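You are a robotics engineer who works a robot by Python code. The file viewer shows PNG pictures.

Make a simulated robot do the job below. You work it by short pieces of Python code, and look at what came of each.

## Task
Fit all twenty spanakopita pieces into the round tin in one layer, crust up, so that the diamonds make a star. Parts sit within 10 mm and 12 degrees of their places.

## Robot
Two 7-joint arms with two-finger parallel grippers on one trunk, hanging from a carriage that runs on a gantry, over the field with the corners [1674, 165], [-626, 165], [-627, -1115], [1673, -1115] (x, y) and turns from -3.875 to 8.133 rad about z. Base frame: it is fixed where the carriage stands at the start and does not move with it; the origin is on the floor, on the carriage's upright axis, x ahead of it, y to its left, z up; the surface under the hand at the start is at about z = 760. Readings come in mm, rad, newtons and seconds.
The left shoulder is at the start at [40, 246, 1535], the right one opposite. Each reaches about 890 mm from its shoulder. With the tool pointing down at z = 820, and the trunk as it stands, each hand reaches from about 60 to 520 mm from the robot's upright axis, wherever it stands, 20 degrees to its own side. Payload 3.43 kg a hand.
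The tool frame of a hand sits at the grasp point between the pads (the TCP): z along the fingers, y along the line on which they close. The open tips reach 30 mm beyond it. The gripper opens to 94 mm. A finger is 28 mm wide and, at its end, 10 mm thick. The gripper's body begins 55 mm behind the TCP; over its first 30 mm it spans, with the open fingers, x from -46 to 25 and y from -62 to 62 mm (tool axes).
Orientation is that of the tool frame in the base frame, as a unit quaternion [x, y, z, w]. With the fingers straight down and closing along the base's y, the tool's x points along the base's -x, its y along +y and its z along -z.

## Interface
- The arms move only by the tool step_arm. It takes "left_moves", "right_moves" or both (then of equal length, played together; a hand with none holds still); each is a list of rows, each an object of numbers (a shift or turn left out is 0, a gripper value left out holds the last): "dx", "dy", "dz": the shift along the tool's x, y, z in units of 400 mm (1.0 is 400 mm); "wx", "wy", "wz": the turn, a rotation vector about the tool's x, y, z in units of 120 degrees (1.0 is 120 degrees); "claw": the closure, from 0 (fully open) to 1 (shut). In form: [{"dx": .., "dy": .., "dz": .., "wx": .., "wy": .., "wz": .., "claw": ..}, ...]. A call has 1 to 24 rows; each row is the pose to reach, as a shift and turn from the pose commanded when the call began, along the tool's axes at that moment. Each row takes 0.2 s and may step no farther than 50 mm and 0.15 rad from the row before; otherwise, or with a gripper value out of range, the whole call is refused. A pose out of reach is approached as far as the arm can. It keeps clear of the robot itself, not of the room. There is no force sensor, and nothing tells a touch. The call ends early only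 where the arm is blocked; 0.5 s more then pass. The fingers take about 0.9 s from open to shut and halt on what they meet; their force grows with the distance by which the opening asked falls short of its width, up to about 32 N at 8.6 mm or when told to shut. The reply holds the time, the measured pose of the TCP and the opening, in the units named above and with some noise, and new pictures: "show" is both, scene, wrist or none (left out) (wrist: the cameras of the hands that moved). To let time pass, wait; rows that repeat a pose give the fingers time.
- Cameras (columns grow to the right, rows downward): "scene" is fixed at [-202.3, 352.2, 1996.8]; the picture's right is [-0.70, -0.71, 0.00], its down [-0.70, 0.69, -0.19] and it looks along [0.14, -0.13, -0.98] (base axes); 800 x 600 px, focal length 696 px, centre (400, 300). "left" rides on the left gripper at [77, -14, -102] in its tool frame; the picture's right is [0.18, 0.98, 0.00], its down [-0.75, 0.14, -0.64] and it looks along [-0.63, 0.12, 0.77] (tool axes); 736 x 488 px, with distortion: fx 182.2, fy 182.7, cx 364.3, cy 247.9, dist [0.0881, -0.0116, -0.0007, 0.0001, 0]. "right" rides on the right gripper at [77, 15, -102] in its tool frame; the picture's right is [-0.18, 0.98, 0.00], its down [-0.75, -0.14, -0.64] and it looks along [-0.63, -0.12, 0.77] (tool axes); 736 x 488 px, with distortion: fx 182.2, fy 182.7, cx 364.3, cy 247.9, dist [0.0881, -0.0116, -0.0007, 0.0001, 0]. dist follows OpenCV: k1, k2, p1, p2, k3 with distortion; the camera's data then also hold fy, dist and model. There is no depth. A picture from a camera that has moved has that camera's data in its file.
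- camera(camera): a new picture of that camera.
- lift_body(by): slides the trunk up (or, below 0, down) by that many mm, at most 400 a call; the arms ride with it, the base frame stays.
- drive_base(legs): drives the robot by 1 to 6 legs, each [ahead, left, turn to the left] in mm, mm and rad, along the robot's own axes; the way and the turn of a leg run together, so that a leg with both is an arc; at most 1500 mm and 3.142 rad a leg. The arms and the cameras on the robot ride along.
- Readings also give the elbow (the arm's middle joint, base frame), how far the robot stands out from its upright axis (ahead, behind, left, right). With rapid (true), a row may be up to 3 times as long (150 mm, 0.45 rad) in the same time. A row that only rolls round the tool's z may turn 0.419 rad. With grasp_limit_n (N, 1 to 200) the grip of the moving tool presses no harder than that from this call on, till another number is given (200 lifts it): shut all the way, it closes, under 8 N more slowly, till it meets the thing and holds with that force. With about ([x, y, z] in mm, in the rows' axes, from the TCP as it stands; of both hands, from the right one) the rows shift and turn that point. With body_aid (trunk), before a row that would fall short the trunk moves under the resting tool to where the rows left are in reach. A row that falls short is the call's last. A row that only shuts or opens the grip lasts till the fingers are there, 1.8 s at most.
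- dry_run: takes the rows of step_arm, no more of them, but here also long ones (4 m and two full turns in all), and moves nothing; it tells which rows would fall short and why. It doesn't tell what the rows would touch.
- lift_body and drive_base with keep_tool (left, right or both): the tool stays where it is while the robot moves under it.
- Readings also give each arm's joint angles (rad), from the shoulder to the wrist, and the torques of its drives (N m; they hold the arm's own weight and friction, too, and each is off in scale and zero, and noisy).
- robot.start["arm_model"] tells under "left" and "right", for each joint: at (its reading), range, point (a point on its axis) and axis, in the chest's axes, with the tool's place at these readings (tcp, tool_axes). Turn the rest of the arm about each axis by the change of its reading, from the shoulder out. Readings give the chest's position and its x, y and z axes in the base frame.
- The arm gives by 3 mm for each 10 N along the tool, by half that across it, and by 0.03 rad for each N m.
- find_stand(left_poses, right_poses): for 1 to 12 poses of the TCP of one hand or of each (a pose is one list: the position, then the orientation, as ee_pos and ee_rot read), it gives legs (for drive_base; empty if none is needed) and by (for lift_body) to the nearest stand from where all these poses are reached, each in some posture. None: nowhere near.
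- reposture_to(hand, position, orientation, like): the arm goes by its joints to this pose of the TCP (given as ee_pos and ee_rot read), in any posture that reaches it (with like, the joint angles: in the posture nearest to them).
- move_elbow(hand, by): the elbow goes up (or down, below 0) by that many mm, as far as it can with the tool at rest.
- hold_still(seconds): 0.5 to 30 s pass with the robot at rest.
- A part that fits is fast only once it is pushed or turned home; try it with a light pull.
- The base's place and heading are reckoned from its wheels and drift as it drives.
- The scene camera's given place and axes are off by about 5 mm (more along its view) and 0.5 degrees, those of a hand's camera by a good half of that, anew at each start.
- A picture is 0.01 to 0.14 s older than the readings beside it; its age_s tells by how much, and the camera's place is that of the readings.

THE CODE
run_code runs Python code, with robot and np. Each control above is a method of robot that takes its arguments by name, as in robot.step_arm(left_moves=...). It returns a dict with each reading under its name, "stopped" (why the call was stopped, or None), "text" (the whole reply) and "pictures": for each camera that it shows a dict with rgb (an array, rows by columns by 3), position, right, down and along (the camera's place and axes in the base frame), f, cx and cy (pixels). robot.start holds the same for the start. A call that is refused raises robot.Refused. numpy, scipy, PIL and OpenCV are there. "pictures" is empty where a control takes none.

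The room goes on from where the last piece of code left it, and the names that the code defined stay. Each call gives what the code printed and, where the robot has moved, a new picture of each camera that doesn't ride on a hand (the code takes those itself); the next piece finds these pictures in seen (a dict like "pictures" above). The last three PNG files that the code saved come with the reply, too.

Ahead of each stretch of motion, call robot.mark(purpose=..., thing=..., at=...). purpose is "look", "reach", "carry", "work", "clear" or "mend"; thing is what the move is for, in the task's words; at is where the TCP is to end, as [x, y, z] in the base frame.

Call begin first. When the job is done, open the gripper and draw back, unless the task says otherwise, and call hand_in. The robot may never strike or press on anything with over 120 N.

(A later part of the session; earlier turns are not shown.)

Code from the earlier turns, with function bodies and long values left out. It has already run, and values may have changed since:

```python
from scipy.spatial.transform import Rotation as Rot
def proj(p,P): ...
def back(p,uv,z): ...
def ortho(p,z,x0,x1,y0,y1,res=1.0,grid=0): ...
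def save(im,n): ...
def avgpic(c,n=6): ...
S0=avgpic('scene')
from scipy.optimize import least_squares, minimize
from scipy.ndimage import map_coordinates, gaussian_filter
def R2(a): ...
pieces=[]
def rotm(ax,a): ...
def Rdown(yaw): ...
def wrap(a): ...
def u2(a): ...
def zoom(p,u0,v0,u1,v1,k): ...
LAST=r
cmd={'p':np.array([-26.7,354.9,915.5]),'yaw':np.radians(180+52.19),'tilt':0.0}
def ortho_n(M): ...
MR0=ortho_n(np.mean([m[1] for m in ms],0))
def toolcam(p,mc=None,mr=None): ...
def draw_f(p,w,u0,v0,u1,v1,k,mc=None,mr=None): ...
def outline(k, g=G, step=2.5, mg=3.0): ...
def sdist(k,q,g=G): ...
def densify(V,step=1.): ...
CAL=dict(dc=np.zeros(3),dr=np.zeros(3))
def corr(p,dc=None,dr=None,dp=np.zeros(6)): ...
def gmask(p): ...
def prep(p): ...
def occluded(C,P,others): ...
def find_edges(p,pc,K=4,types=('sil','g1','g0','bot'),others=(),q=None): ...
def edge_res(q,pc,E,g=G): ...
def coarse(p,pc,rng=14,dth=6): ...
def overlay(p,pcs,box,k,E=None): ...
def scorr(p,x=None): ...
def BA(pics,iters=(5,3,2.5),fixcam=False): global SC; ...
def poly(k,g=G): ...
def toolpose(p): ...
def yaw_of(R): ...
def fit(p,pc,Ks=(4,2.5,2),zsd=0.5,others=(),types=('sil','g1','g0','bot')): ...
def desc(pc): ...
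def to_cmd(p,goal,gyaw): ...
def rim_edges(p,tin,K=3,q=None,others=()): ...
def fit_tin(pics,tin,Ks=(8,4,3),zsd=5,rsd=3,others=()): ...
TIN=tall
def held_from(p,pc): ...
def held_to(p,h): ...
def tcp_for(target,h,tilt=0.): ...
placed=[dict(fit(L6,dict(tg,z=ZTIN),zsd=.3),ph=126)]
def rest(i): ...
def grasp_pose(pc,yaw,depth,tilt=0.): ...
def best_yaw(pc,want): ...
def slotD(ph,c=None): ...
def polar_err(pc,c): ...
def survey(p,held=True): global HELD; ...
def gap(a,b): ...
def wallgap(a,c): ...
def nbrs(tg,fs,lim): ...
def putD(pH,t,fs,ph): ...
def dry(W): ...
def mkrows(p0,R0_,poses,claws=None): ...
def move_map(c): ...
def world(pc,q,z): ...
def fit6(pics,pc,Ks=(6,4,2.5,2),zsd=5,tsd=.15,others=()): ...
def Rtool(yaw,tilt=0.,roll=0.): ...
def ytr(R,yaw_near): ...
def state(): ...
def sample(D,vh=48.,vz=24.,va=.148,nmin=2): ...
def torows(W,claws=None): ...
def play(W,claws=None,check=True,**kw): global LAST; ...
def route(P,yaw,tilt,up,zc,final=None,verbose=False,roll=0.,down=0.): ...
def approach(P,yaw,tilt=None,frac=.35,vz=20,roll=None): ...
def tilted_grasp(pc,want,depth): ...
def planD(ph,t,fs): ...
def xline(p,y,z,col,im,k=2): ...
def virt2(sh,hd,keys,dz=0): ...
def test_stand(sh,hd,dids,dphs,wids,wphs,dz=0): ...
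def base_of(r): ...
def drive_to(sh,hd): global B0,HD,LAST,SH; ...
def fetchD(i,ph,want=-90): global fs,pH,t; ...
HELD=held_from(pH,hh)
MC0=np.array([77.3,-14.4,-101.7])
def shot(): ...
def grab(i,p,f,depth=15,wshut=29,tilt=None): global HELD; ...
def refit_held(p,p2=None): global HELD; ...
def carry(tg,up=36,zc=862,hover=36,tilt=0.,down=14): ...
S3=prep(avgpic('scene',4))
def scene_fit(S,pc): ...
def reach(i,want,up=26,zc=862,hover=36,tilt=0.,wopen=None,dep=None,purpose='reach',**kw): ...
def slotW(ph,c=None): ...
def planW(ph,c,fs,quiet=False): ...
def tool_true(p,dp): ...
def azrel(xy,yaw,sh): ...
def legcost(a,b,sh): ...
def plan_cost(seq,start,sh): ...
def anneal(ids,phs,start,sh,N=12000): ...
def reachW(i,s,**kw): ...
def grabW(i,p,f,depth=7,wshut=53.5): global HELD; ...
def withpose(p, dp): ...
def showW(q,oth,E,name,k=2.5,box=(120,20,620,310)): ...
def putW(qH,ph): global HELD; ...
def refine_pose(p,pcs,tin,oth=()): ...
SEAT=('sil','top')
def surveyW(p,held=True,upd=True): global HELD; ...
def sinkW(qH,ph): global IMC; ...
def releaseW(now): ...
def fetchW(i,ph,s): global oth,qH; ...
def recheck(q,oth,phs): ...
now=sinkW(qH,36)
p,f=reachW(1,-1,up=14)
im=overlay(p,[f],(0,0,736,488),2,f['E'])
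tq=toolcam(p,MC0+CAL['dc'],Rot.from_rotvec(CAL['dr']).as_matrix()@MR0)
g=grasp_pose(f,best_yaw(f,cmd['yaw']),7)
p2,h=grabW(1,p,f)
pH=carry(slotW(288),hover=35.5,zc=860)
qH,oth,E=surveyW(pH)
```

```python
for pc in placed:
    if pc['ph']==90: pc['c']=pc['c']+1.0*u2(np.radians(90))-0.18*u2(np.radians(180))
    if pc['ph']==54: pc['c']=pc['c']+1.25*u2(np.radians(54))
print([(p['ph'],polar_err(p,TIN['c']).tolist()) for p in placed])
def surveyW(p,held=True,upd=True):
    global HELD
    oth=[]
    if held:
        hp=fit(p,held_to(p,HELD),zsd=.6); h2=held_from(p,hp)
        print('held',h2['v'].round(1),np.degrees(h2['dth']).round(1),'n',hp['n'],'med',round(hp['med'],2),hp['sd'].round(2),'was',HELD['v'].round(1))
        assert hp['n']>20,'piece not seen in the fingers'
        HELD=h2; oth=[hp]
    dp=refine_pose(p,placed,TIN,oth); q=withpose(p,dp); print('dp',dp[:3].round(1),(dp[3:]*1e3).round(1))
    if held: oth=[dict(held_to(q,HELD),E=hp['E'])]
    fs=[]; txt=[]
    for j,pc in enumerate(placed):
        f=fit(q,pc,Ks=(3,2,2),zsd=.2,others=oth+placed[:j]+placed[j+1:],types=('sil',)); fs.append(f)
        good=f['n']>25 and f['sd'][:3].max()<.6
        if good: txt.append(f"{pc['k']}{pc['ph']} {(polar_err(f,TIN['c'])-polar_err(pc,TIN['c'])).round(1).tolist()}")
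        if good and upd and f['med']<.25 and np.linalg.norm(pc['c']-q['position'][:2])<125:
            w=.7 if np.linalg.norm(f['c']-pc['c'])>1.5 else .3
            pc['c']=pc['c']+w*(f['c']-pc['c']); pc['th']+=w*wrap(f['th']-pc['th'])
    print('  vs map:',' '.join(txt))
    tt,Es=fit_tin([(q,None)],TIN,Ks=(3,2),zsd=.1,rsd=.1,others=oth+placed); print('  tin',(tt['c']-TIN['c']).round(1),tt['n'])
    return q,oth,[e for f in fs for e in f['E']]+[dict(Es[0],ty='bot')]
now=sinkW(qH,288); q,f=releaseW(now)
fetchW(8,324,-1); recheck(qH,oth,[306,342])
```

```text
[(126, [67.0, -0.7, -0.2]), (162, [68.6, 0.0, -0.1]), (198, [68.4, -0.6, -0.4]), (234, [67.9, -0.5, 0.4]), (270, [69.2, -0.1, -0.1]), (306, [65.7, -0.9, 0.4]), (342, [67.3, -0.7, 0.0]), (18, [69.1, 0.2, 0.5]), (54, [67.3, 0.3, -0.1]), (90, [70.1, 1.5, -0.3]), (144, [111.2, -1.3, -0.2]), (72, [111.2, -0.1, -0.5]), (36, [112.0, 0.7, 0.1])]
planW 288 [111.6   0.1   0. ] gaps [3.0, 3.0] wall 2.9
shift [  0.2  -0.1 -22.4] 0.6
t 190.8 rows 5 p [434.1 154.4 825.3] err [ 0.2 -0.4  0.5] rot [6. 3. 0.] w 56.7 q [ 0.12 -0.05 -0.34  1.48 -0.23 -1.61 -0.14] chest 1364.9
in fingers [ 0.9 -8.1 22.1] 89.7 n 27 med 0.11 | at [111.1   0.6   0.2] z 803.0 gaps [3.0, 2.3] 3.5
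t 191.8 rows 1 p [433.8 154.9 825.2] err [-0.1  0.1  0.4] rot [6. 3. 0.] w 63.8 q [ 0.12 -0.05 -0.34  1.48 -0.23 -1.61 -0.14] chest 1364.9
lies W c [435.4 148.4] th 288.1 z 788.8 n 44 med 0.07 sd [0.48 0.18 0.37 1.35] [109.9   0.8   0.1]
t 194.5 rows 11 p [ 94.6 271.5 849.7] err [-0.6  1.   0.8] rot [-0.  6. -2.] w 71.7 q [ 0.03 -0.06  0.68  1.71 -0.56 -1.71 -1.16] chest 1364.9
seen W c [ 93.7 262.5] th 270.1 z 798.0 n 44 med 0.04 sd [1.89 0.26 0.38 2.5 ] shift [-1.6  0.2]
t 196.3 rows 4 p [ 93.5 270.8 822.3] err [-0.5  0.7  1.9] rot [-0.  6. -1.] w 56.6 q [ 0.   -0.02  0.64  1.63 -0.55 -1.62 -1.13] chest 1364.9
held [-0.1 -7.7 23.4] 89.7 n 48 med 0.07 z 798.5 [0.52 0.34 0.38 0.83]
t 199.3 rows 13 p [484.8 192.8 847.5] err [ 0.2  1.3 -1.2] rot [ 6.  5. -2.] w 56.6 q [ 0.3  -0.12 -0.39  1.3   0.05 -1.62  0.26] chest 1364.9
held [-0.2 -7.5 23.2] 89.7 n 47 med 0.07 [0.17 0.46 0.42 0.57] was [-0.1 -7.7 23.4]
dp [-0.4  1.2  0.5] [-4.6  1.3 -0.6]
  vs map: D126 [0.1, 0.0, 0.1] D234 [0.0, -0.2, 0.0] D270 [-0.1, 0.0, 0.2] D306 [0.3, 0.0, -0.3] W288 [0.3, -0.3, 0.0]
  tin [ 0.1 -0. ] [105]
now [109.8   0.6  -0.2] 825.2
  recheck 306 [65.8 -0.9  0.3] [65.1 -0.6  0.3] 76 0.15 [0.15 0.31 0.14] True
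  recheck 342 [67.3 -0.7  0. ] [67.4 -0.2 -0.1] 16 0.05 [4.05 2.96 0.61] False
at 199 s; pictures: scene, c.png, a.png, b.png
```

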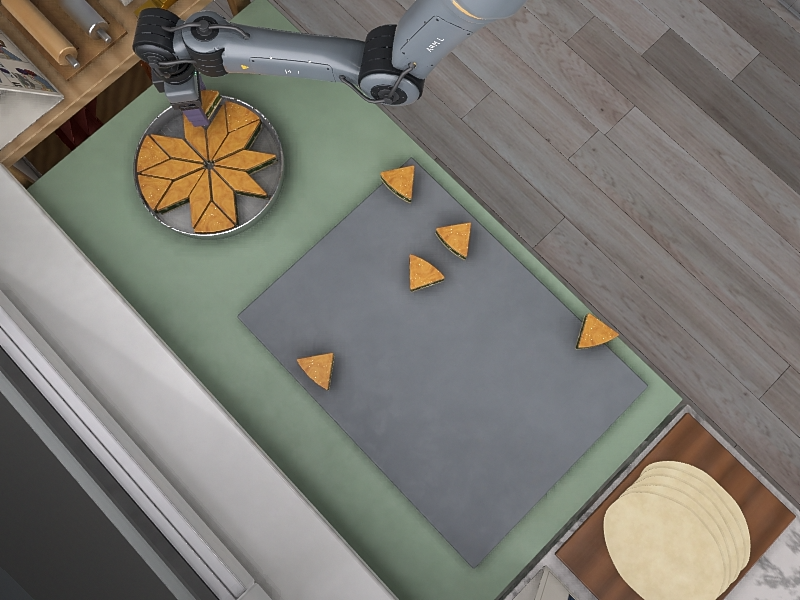

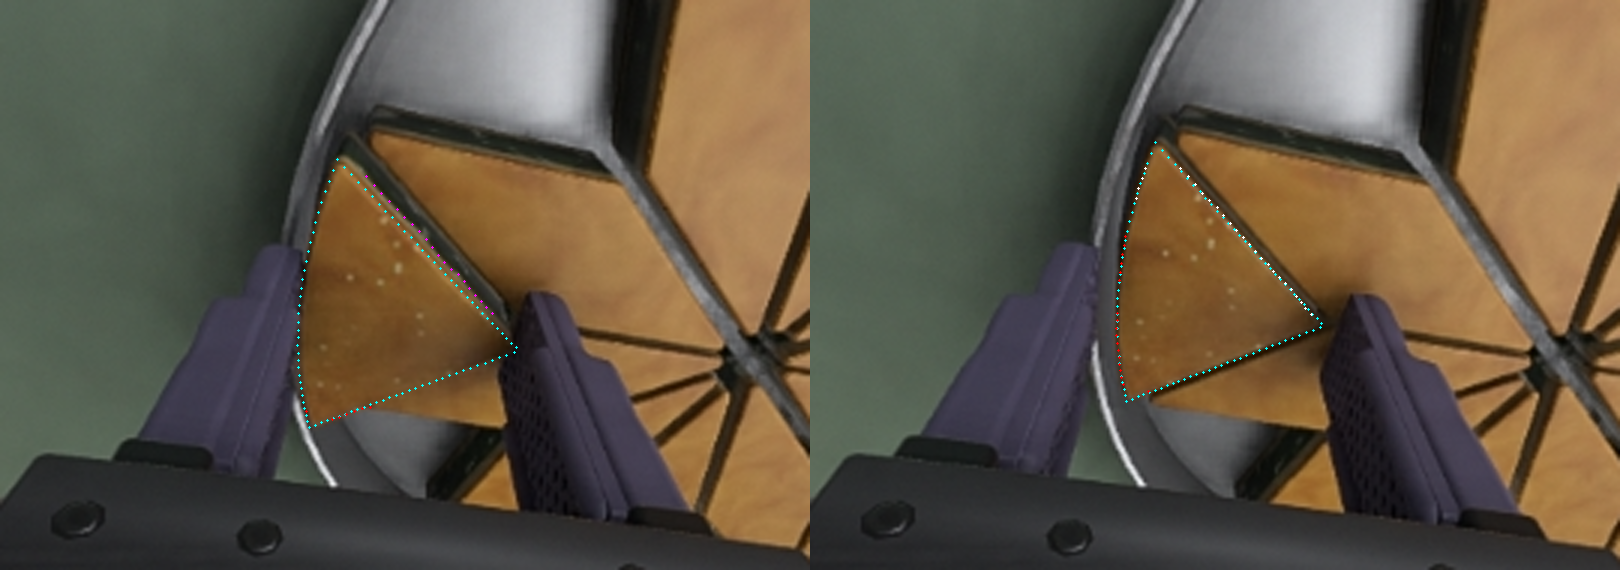

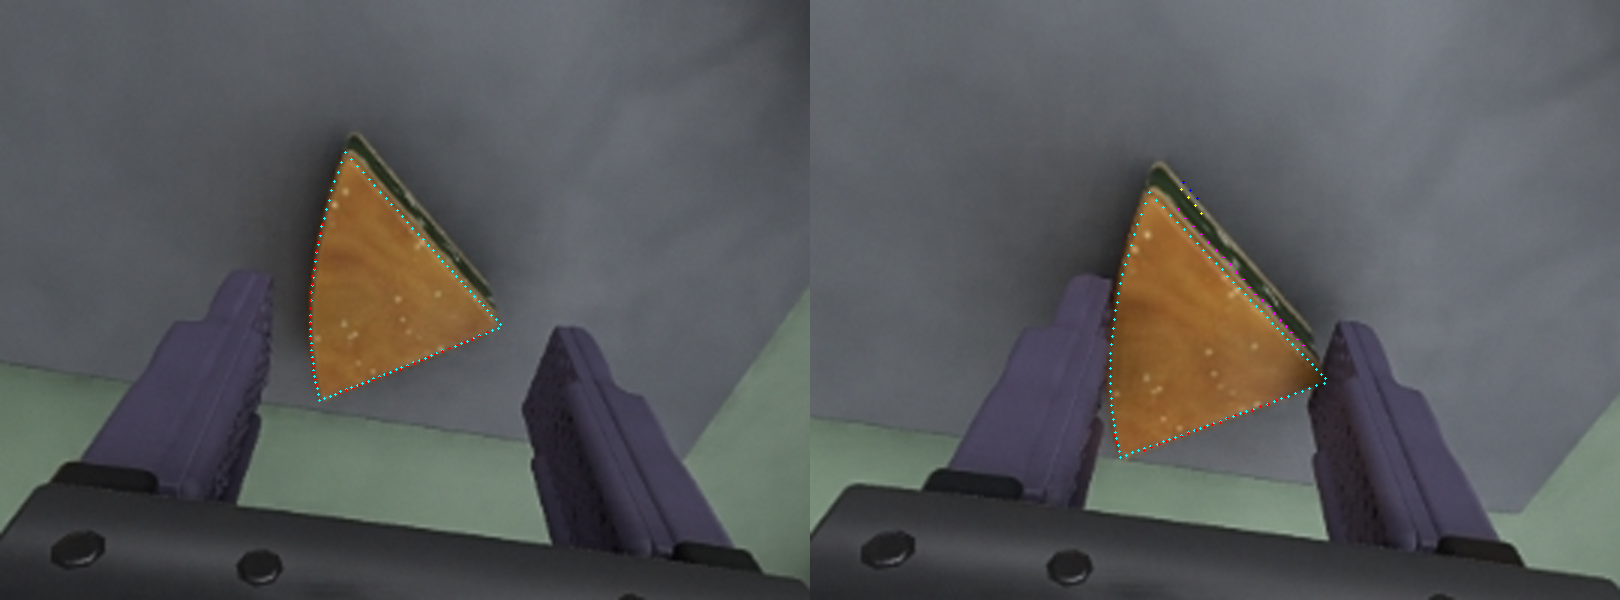

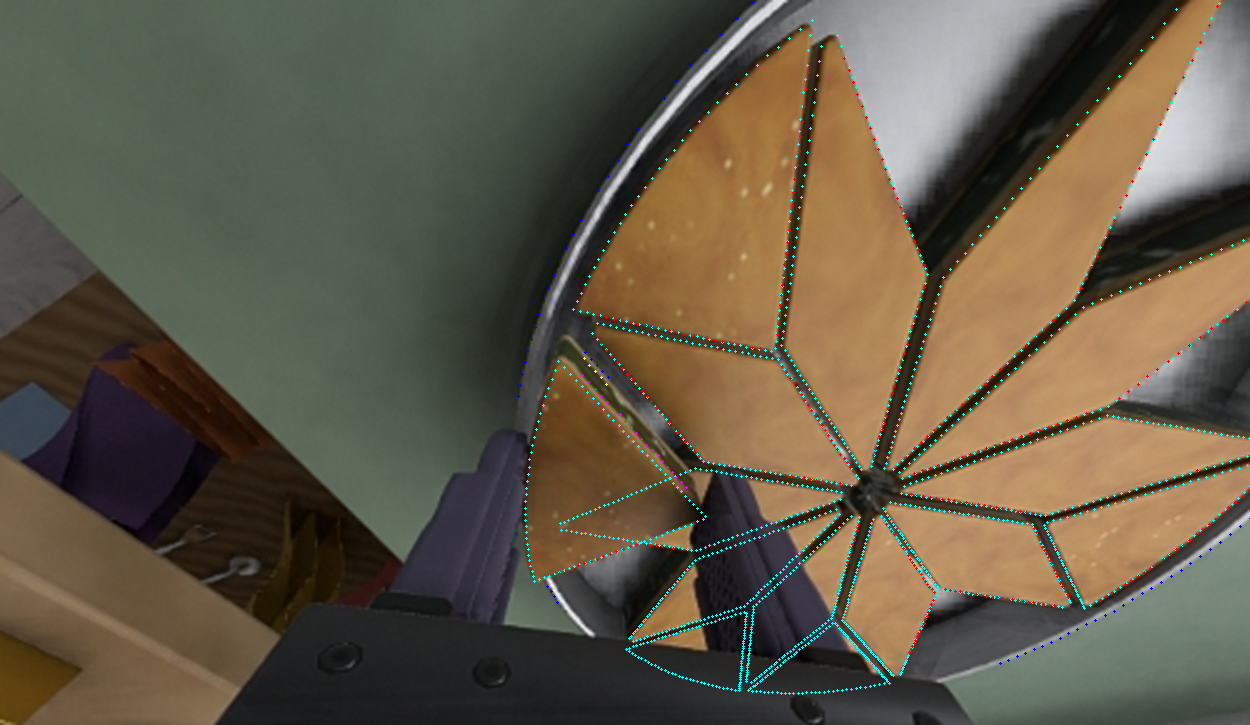

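```python
HELD['v'][1]=-7.9
now=sinkW(qH,324); q,f=releaseW(now)
p,f=reachW(19,1,up=14)
f6=fit6([(p,corr(p))],f,Ks=(3,2),zsd=3,tsd=.1); print(desc(f6),np.degrees(f6['tv']).round(1))
save(overlay(p,[f],(150,0,580,300),3,f['E']),'a.png')
```

```text
planW 324 [111.1  -0.9  -0. ] gaps [3.4, 3.2] wall 3.2
shift [ -0.4  -1.8 -23.7] 0.2
t 200.6 rows 5 p [484.7 188.8 825.9] err [ 0.5 -0.9  0.9] rot [2. 5. 5.] w 56.6 q [ 0.3  -0.12 -0.39  1.24  0.05 -1.55  0.26] chest 1364.9
in fingers [-0.2 -7.5 23. ] 89.5 n 25 med 0.1 | at [110.8  -1.    0.1] z 801.3 gaps [3.2, 3.1] 3.5
t 201.4 rows 1 p [484.8 188.8 826. ] err [ 0.6 -0.9  1. ] rot [4. 5. 5.] w 63.9 q [ 0.3  -0.12 -0.39  1.24  0.06 -1.55  0.26] chest 1364.9
lies W c [490.4 187.1] th 323.7 z 788.7 n 53 med 0.06 sd [0.27 0.37 0.35 0.68] [111.1  -0.3  -0.3]
t 206.3 rows 22 p [-300.8  -32.9  851.3] err [0.2 0.1 2.4] rot [ 3. -1. -1.] w 71.8 q [ 0.03  0.04  2.    1.68 -0.32 -1.7  -1.62] chest 1364.9
seen W c [-310.2  -29. ] th 153.2 z 799.3 n 105 med 0.10 sd [0.11 0.3  0.26 0.53] shift [-1.9  0.3]
W c [-310.2  -29. ] th 153.0 z 799.2 n 107 med 0.11 sd [0.33 0.35 0.47 0.71 0.73 2.36] [ 0.2 -0.7]
at 206 s; pictures: scene, c.png, a.png
```

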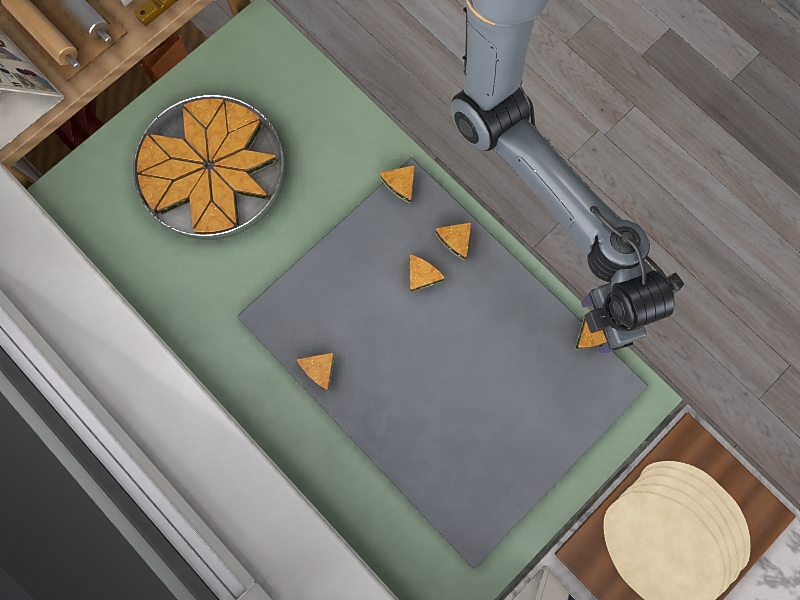

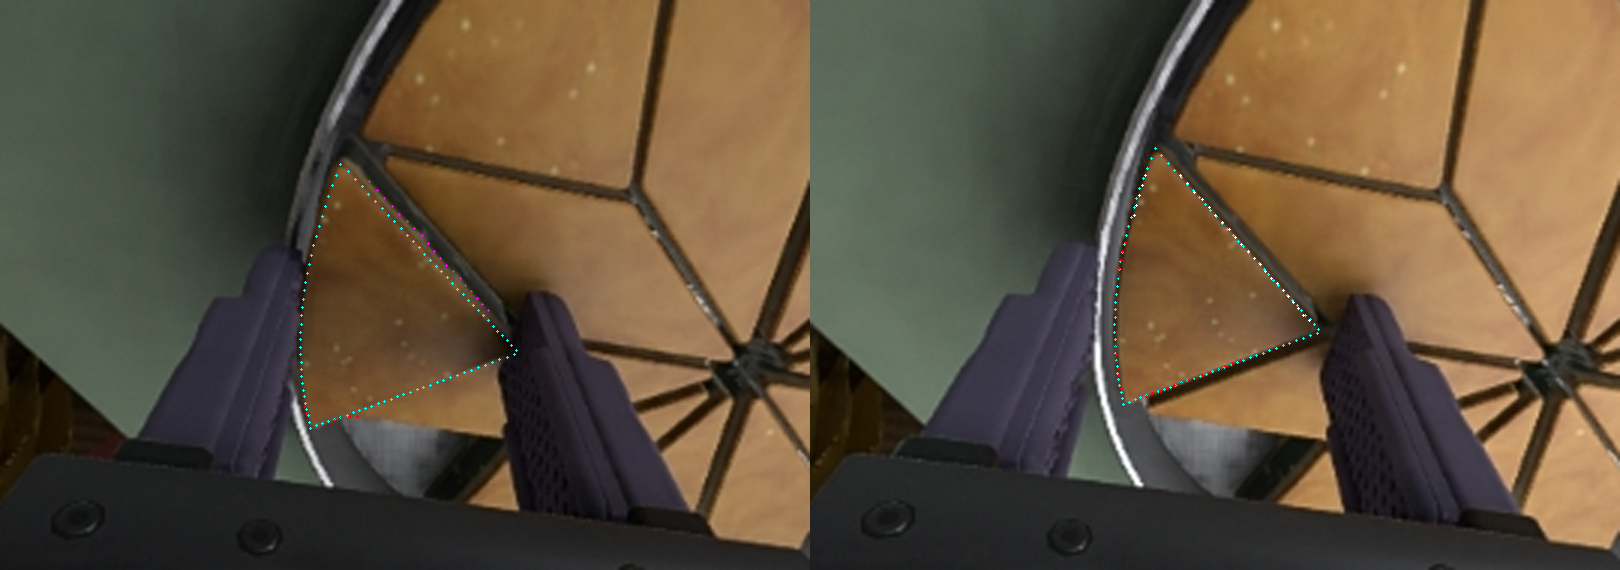

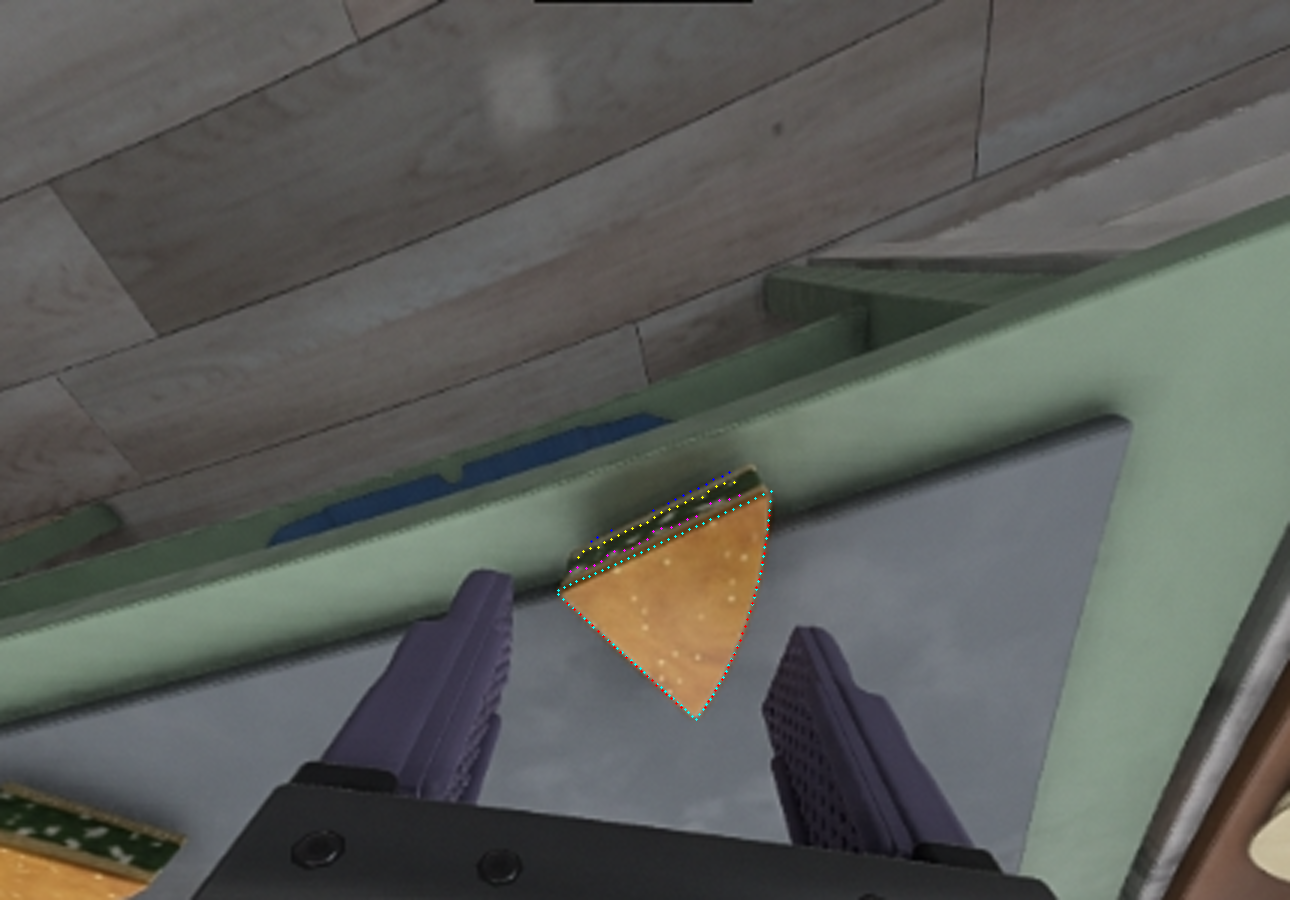

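```python
p2,h=grabW(19,p,f)
save(overlay(p2,[h],(230,100,500,300),3,h['E']),'a.png')
assert 55<LAST['left_width']<60 and HELD['v'][2]<25.5
pH=carry(slotW(108),hover=35.,zc=860)
qH,oth,E=surveyW(pH); showW(qH,oth,E,'b.png',3); print('now',polar_err(dict(oth[0],ph=108),TIN['c']),oth[0]['z'].round(1))
recheck(qH,oth,[90,126]); planW(108,TIN['c'],placed)
```

```text
t 208.0 rows 4 p [-302.4  -33.2  821.3] err [ 0.3 -0.3  1.6] rot [ 1. -2. -4.] w 56.8 q [ 0.    0.03  1.98  1.59 -0.32 -1.62 -1.6 ] chest 1364.9
held [-0.1  7.6 22.1] -89.8 n 91 med 0.1 z 799.4 [0.15 0.26 0.26 0.43]
t 212.5 rows 21 p [369.  352.1 849. ] err [0.5 0.7 2.1] rot [ 5.  5. -1.] w 56.8 q [ 0.47  0.01  0.    1.09 -0.24 -1.55 -0.5 ] chest 1364.9
held [ 1.7  7.4 22.5] -87.8 n 74 med 0.17 [0.24 0.21 0.31 0.48] was [-0.1  7.6 22.1]
dp [-1.2  1.   0.2] [ 0.5  2.7 -1.5]
  vs map: D162 [0.2, -0.1, -0.1] D198 [-0.4, 0.0, 0.0] D234 [0.1, 0.2, -0.1] D306 [-0.3, -0.1, 0.1] W144 [0.0, 0.3, 0.0]
  tin [-0.5 -0.3] [56]
now [113.    2.9   1.9] 826.1
  recheck 126 [67.  -0.7 -0.2] [66.6 -1.1  0.2] 68 0.11 [0.29 0.27 0.19] True
  recheck 90 [70.1  1.5 -0.3] [70.4  0.9 -0.6] 24 0.03 [0.89 0.72 1.13] False
planW 108 [112.2   0.9  -0. ] gaps [2.3, 2.2] wall 2.2
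at 213 s; pictures: scene, a.png, b.png
```

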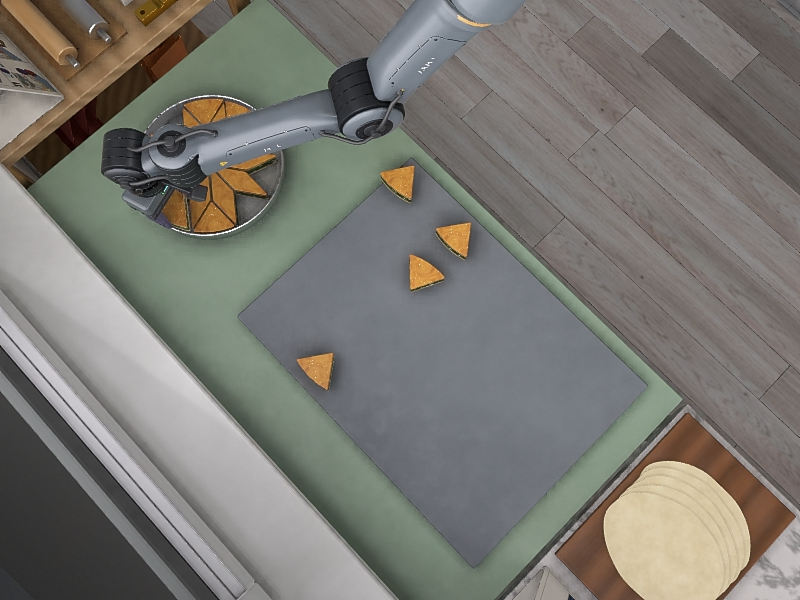

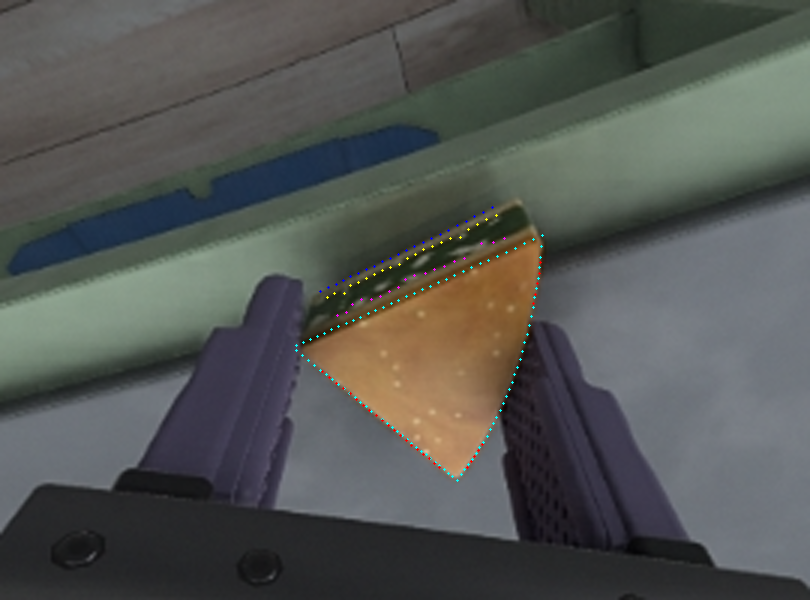

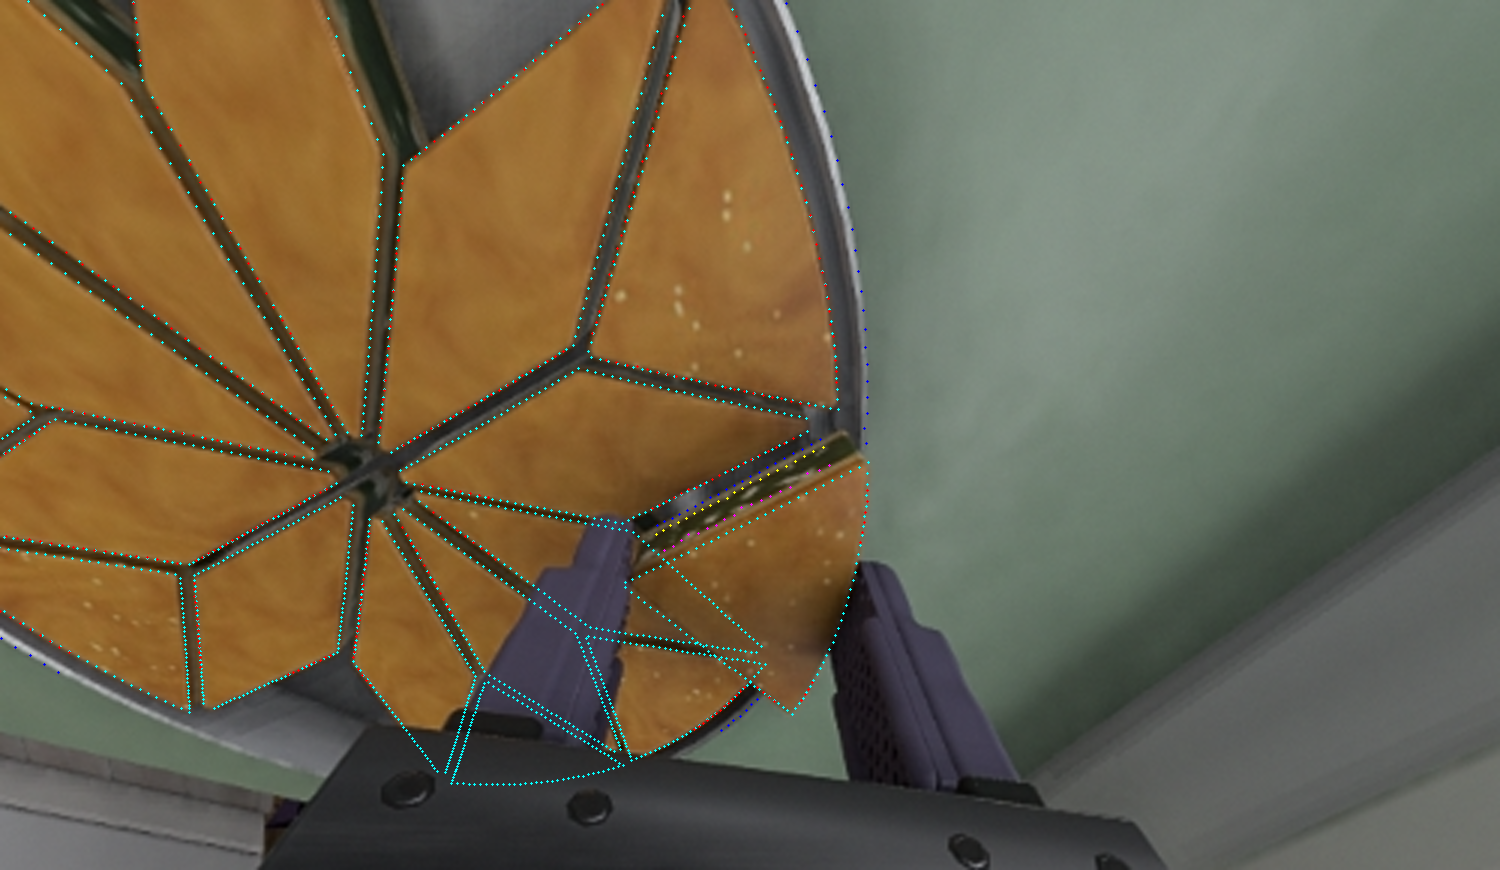

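```python
for nm,pp_,pc0 in (('pick',p2,h),('hover',qH,oth[0])):
    f6=fit6([(pp_,corr(pp_))],pc0,Ks=(3,2,2),zsd=1,tsd=.1); tR=toolpose(pp_)[1]
    print(nm,desc(f6),'tilt tool',np.degrees(tR.T@np.r_[f6['tv'],0]).round(1),held_from(pp_,f6),[(e['ty'],len(e['idx'])) for e in f6['E']])
save(np.hstack([zoom(p2,315,150,425,270,5),zoom(qH,315,150,425,270,5),overlay(qH,[f6],(315,150,425,270),5,f6['E'])]),'a.png')
```

```text
pick W c [-309.6  -29.4] th 153.1 z 799.5 n 91 med 0.09 sd [0.3  0.31 0.46 0.6  0.57 1.78] tilt tool [ 0.4 -0.1 -0. ] {'k': 'W', 'v': array([-0.02755163,  7.70765895, 22.01873986]), 'dth': np.float64(-1.5680762438318592)} [('sil', 30), ('g1', 18), ('g0', 21), ('bot', 22)]
hover W c [362.9 359.2] th 109.8 z 825.4 n 78 med 0.11 sd [0.28 0.34 0.49 0.73 1.31 1.62] tilt tool [-1.6 -0.7 -0. ] {'k': 'W', 'v': array([ 1.87970552,  7.37319478, 23.15157452]), 'dth': np.float64(-1.533867946414024)} [('sil', 14), ('g1', 21), ('g0', 21), ('bot', 22)]
at 213 s; pictures: a.png
```

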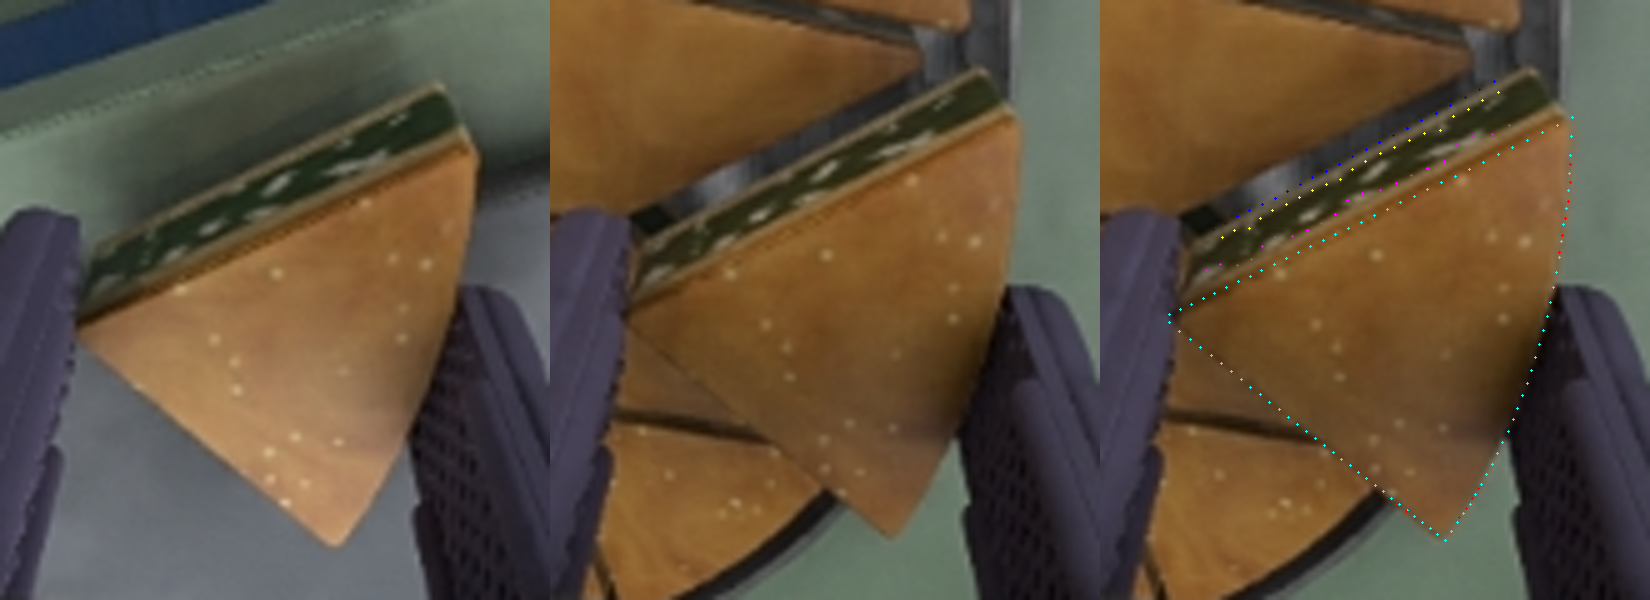

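```python
A=np.array([(181,289),(276,273),(365,203),(392,257),(426,263),(402,309),(402,337),(214,339),(235,361),(237,388),(296,435),(339,441),(269,452)],float)
B=np.array([(180,274),(277,254),(361,180),(391,236),(425,241),(404,288),(403,318),(216,325),(238,346),(240,377),(300,423),(343,428),(274,440)],float)
def cen(p,Z):
    g=p['rgb'][...,2].astype(float)+p['rgb'][...,1]; d=gaussian_filter(g,.8)-gaussian_filter(g,2.5); out=[]
    for z in Z:
        u=(z+.5)/5-.5+[315,150]; s=np.arange(-1.2,1.21,.05); U,V=np.meshgrid(u[0]+s,u[1]+s); v=map_coordinates(d,[V,U],order=3); i=np.unravel_index(v.argmax(),v.shape); out.append([U[i],V[i]])
    return np.array(out)
ua,ub=cen(p2,A),cen(qH,B)
f6a=fit6([(p2,corr(p2))],h,Ks=(3,2),zsd=1,tsd=.003)
Pw=back(corr(p2),ua,f6a['z']+.5); loc=(Pw[:,:2]-f6a['c'])@R2(f6a['th'])
Eb=find_edges(qH,f6,2,('sil','g1','g0','bot'),(),corr(qH))
def ff(x):
    a=dict(f6,c=x[:2],th=x[2]/50,z=x[3],tv=x[4:]/50)
    r1=(proj(corr(qH),world(a,loc,a['z']+.5))-ub).ravel()/.15; r2=edge_res(corr(qH),a,Eb)/.4
    return np.r_[np.sign(r1)*np.sqrt(np.log1p(r1*r1)),np.sign(r2)*np.sqrt(np.log1p(r2*r2))*.6]
s=least_squares(ff,[*f6['c'],f6['th']*50,f6['z'],*(f6['tv']*50)]); x=s.x; fb=dict(f6,c=x[:2],th=x[2]/50,z=x[3],tv=x[4:]/50)
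tR=toolpose(qH)[1]; print(held_from(qH,fb),'tilt tool',np.degrees(tR.T@np.r_[fb['tv'],0]).round(1),np.sqrt(np.diag(np.linalg.inv(s.jac.T@s.jac))).round(2),np.median(abs(s.fun[:26]))*.15)
print('pick',held_from(p2,f6a))
bot=world(fb,np.zeros((1,2)),fb['z']-27.5)[0]; print('bottom offset',(bot[:2]-fb['c']).round(2),'lowest',world(fb,poly('W'),fb['z']-27.5)[:,2].min().round(1))
S4=prep(avgpic('scene',3))
for i in (2,13,17,18): print(i,(scene_fit(S4,pieces[i])['c']-scene_fit(S3,pieces[i])['c']).round(2))
```

```text
{'k': 'W', 'v': array([ 1.8304862 ,  7.629762  , 23.72759817]), 'dth': np.float64(-1.5429009956788309)} tilt tool [-0.3 -1.9 -0. ] [0.13 0.1  0.17 0.28 0.38 0.37] 0.04136696741751517
pick {'k': 'W', 'v': array([-0.0116161 ,  7.64060495, 21.94027103]), 'dth': np.float64(-1.5667151565375272)}
bottom offset [0.82 0.43] lowest 796.2
2 [-0.02  0.01]
13 [-5.6   0.75]
17 [-0.   -0.01]
18 [1024.8 1701.2]
at 213 s; pictures: none, as the robot has not moved
```

```python
save(np.hstack([ortho(scorr(s_),798,-90,190,-40,180,.55,50) for s_ in (S0,S3,S4)]),'a.png')
for i in (13,17,18):
    print(i,pieces[i]['c'].round(1),np.degrees(pieces[i]['th']).round(1),[ (lambda f:(f['c'].round(1).tolist(),round(np.degrees(f['th']),1)))(fit6([(s_,scorr(s_))],pieces[i],Ks=(2,2),zsd=.1,tsd=.001)) for s_ in (S0,S3,S4)])
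```

```text
13 [-22.4 112.3] 279.6 [([-22.4, 112.1], np.float64(279.6)), ([-22.4, 112.2], np.float64(279.6)), ([-22.4, 112.1], np.float64(279.6))]
17 [-15.   22.4] 92.1 [([-15.0, 22.2], np.float64(92.1)), ([-15.0, 22.1], np.float64(92.1)), ([-15.0, 22.1], np.float64(92.1))]
18 [130.9  16. ] 94.9 [([131.0, 15.9], np.float64(94.9)), ([131.0, 15.9], np.float64(95.0)), ([131.0, 15.9], np.float64(94.9))]
at 213 s; pictures: a.png
```

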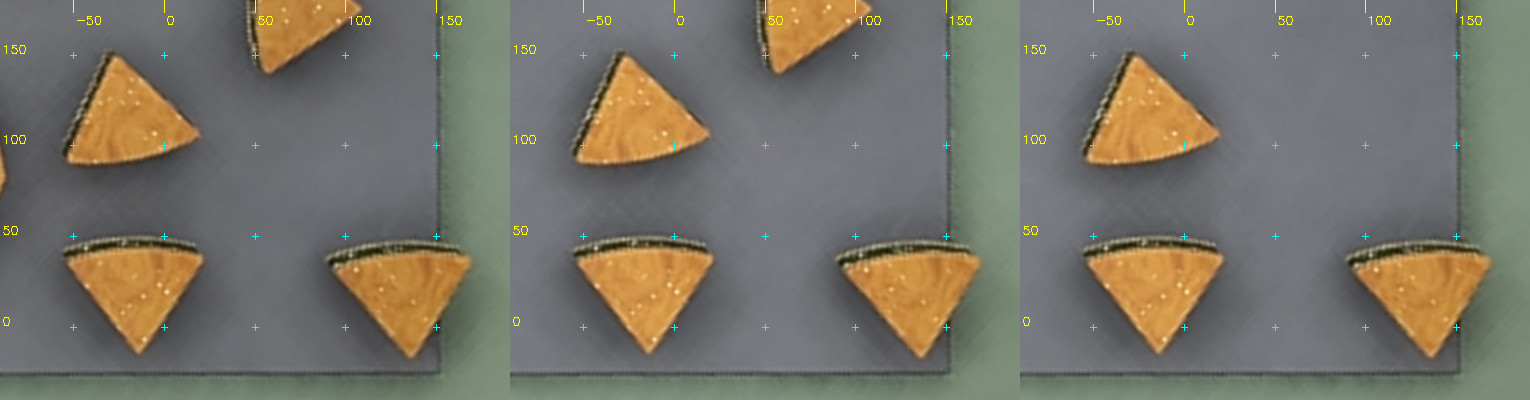

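```python
def sinkW6(qH,fb,ph):
    global IMC
    tp,tR=toolpose(qH); v=tR.T@(np.r_[fb['c'],fb['z']]-tp)
    Rp=Rot.from_rotvec([*fb['tv'],0]).as_matrix()@rotm([0,0,1],fb['th'])
    a=planW(ph,TIN['c'],placed); a['z']=TIN['z']+1.8+30-v[2]
    dR=rotm([0,0,1],a['th'])@Rp.T
    goal=np.r_[a['c'],a['z']]-dR@tR@v
    s0=state(); s1=np.r_[cmd['p']+goal-tp,ytr(dR@Rtool(*s0[3:]),cmd['yaw'])]; dz=s0[2]-s1[2]; print('shift',(s1-s0)[:3].round(1),np.degrees(s1-s0)[3:].round(1))
    W=[]
    for d in (0.,1.5,5.5,5.5+(dz-5.5)*.45,5.5+(dz-5.5)*.85,dz):
        w=s1.copy(); w[2]=s0[2]-d; W.append(w)
    play(np.array(W))
    p=prep(shot()); h0=dict(k='W',v=v,dth=wrap(a['th']-yaw_of(dR@tR)))
    hp=fit(p,held_to(p,h0),zsd=.6,types=('sil','g1'),others=placed); h2=held_from(p,hp)
    dp=refine_pose(p,placed,TIN,[hp]); q=withpose(p,dp); now=dict(held_to(q,h2),ph=ph)
    print('in fingers',h2['v'].round(1),np.degrees(h2['dth']).round(1),'n',hp['n'],'med',round(hp['med'],2),'| at',polar_err(now,TIN['c']),'z',now['z'].round(1),'gaps',[round(float(gap(now,b)),1) for b in nbrs(now,placed,25)],round(wallgap(now,TIN['c']),1))
    IMC=overlay(q,[now],(230,110,500,300),3,hp['E']); save(IMC,'c.png')
    assert np.linalg.norm(h2['v']-v)<1.5 and hp['n']>15 and hp['med']<.3 and now['z']<a['z']+2,'check the wedge'
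    return now
now=sinkW6(qH,fb,108); q,f=releaseW(now)
```

```text
planW 108 [112.2   0.9  -0. ] gaps [2.3, 2.2] wall 2.2
shift [  2.9  -0.1 -23.6] [-1.3  1.9  0.3]
t 214.0 rows 6 p [370.4 351.8 825.5] err [-1.   0.5  2.3] rot [2. 2. 5.] w 56.8 q [ 0.51  0.02 -0.04  0.96 -0.23 -1.49 -0.5 ] chest 1365.0
in fingers [ 1.8  7.6 23.8] -88.2 n 32 med 0.11 | at [112.7   0.4   0.4] z 800.9 gaps [2.8, 1.9] 1.8
t 214.7 rows 1 p [370.7 352.2 825.4] err [-0.7  0.9  2.2] rot [6. 1. 3.] w 63.8 q [ 0.51  0.02 -0.04  0.96 -0.23 -1.49 -0.5 ] chest 1364.9
lies W c [364.9 358.9] th 107.7 z 790.1 n 22 med 0.02 sd [4.07 3.06 0.67 2.94] [112.1   1.2  -0.3]
at 215 s; pictures: scene, c.png
```

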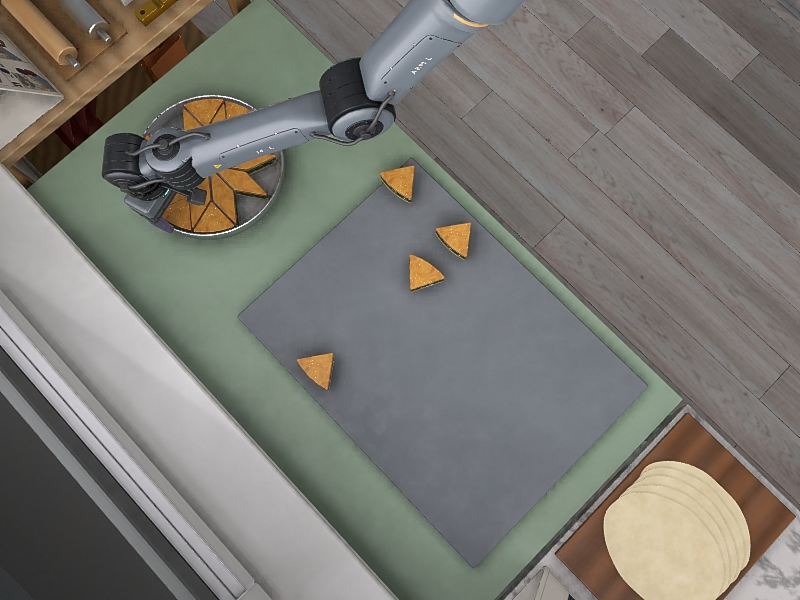

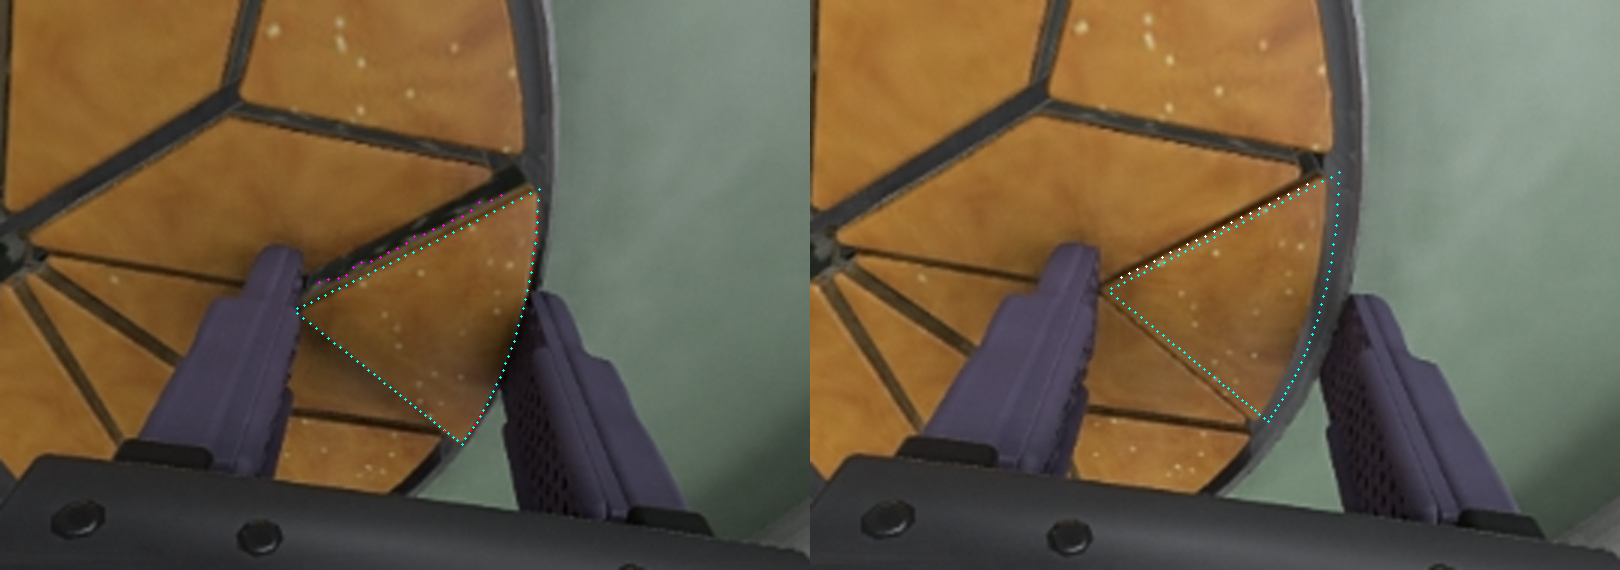

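```python
w=placed.pop(); w0=dict(w,c=w['c']-3*u2(np.radians(108)))
f=fit(q,w0,Ks=(4,2.5,2),zsd=3,types=SEAT,others=placed); print(desc(f),polar_err(f,TIN['c']))
f2=fit(q,w0,Ks=(4,2.5,2),zsd=.3,types=SEAT,others=placed); print(desc(f2),polar_err(f2,TIN['c']),[round(float(gap(f2,b)),1) for b in nbrs(f2,placed,25)]); placed.append(f2)
recheck(q,[],[90,126,144,162,54])
save(np.vstack([zoom(q,230,110,500,300,5),overlay(q,placed,(230,110,500,300),5)])[::1],'c.png')
```

```text
W c [367.6 357.1] th 107.1 z 789.4 n 48 med 0.07 sd [0.41 0.91 0.44 2.62] [109.6  -0.8  -0.9]
W c [367.5 356.8] th 107.0 z 790.2 n 48 med 0.07 sd [0.29 0.16 0.34 0.3 ] [109.4  -0.6  -1. ] [1.3, -0.9]
  recheck 126 [66.8 -0.9  0. ] [65.9 -0.6 -0.6] 67 0.11 [0.21 0.25 0.14] True
  recheck 162 [68.7  0.  -0.2] [68.3 -0.   0.1] 62 0.12 [0.17 0.1  0.12] True
  recheck 54 [67.3  0.3 -0.1] [67.7 -0.1 -0.3] 17 0.03 [1.17 0.8  1.24] False
  recheck 90 [70.1  1.5 -0.3] [70.1  1.1 -0.3] 26 0.05 [0.26 0.73 0.3 ] False
  recheck 144 [111.2  -1.2  -0.2] [111.2  -1.1  -0.3] 70 0.05 [0.06 0.06 0.14] True
at 215 s; pictures: c.png
```

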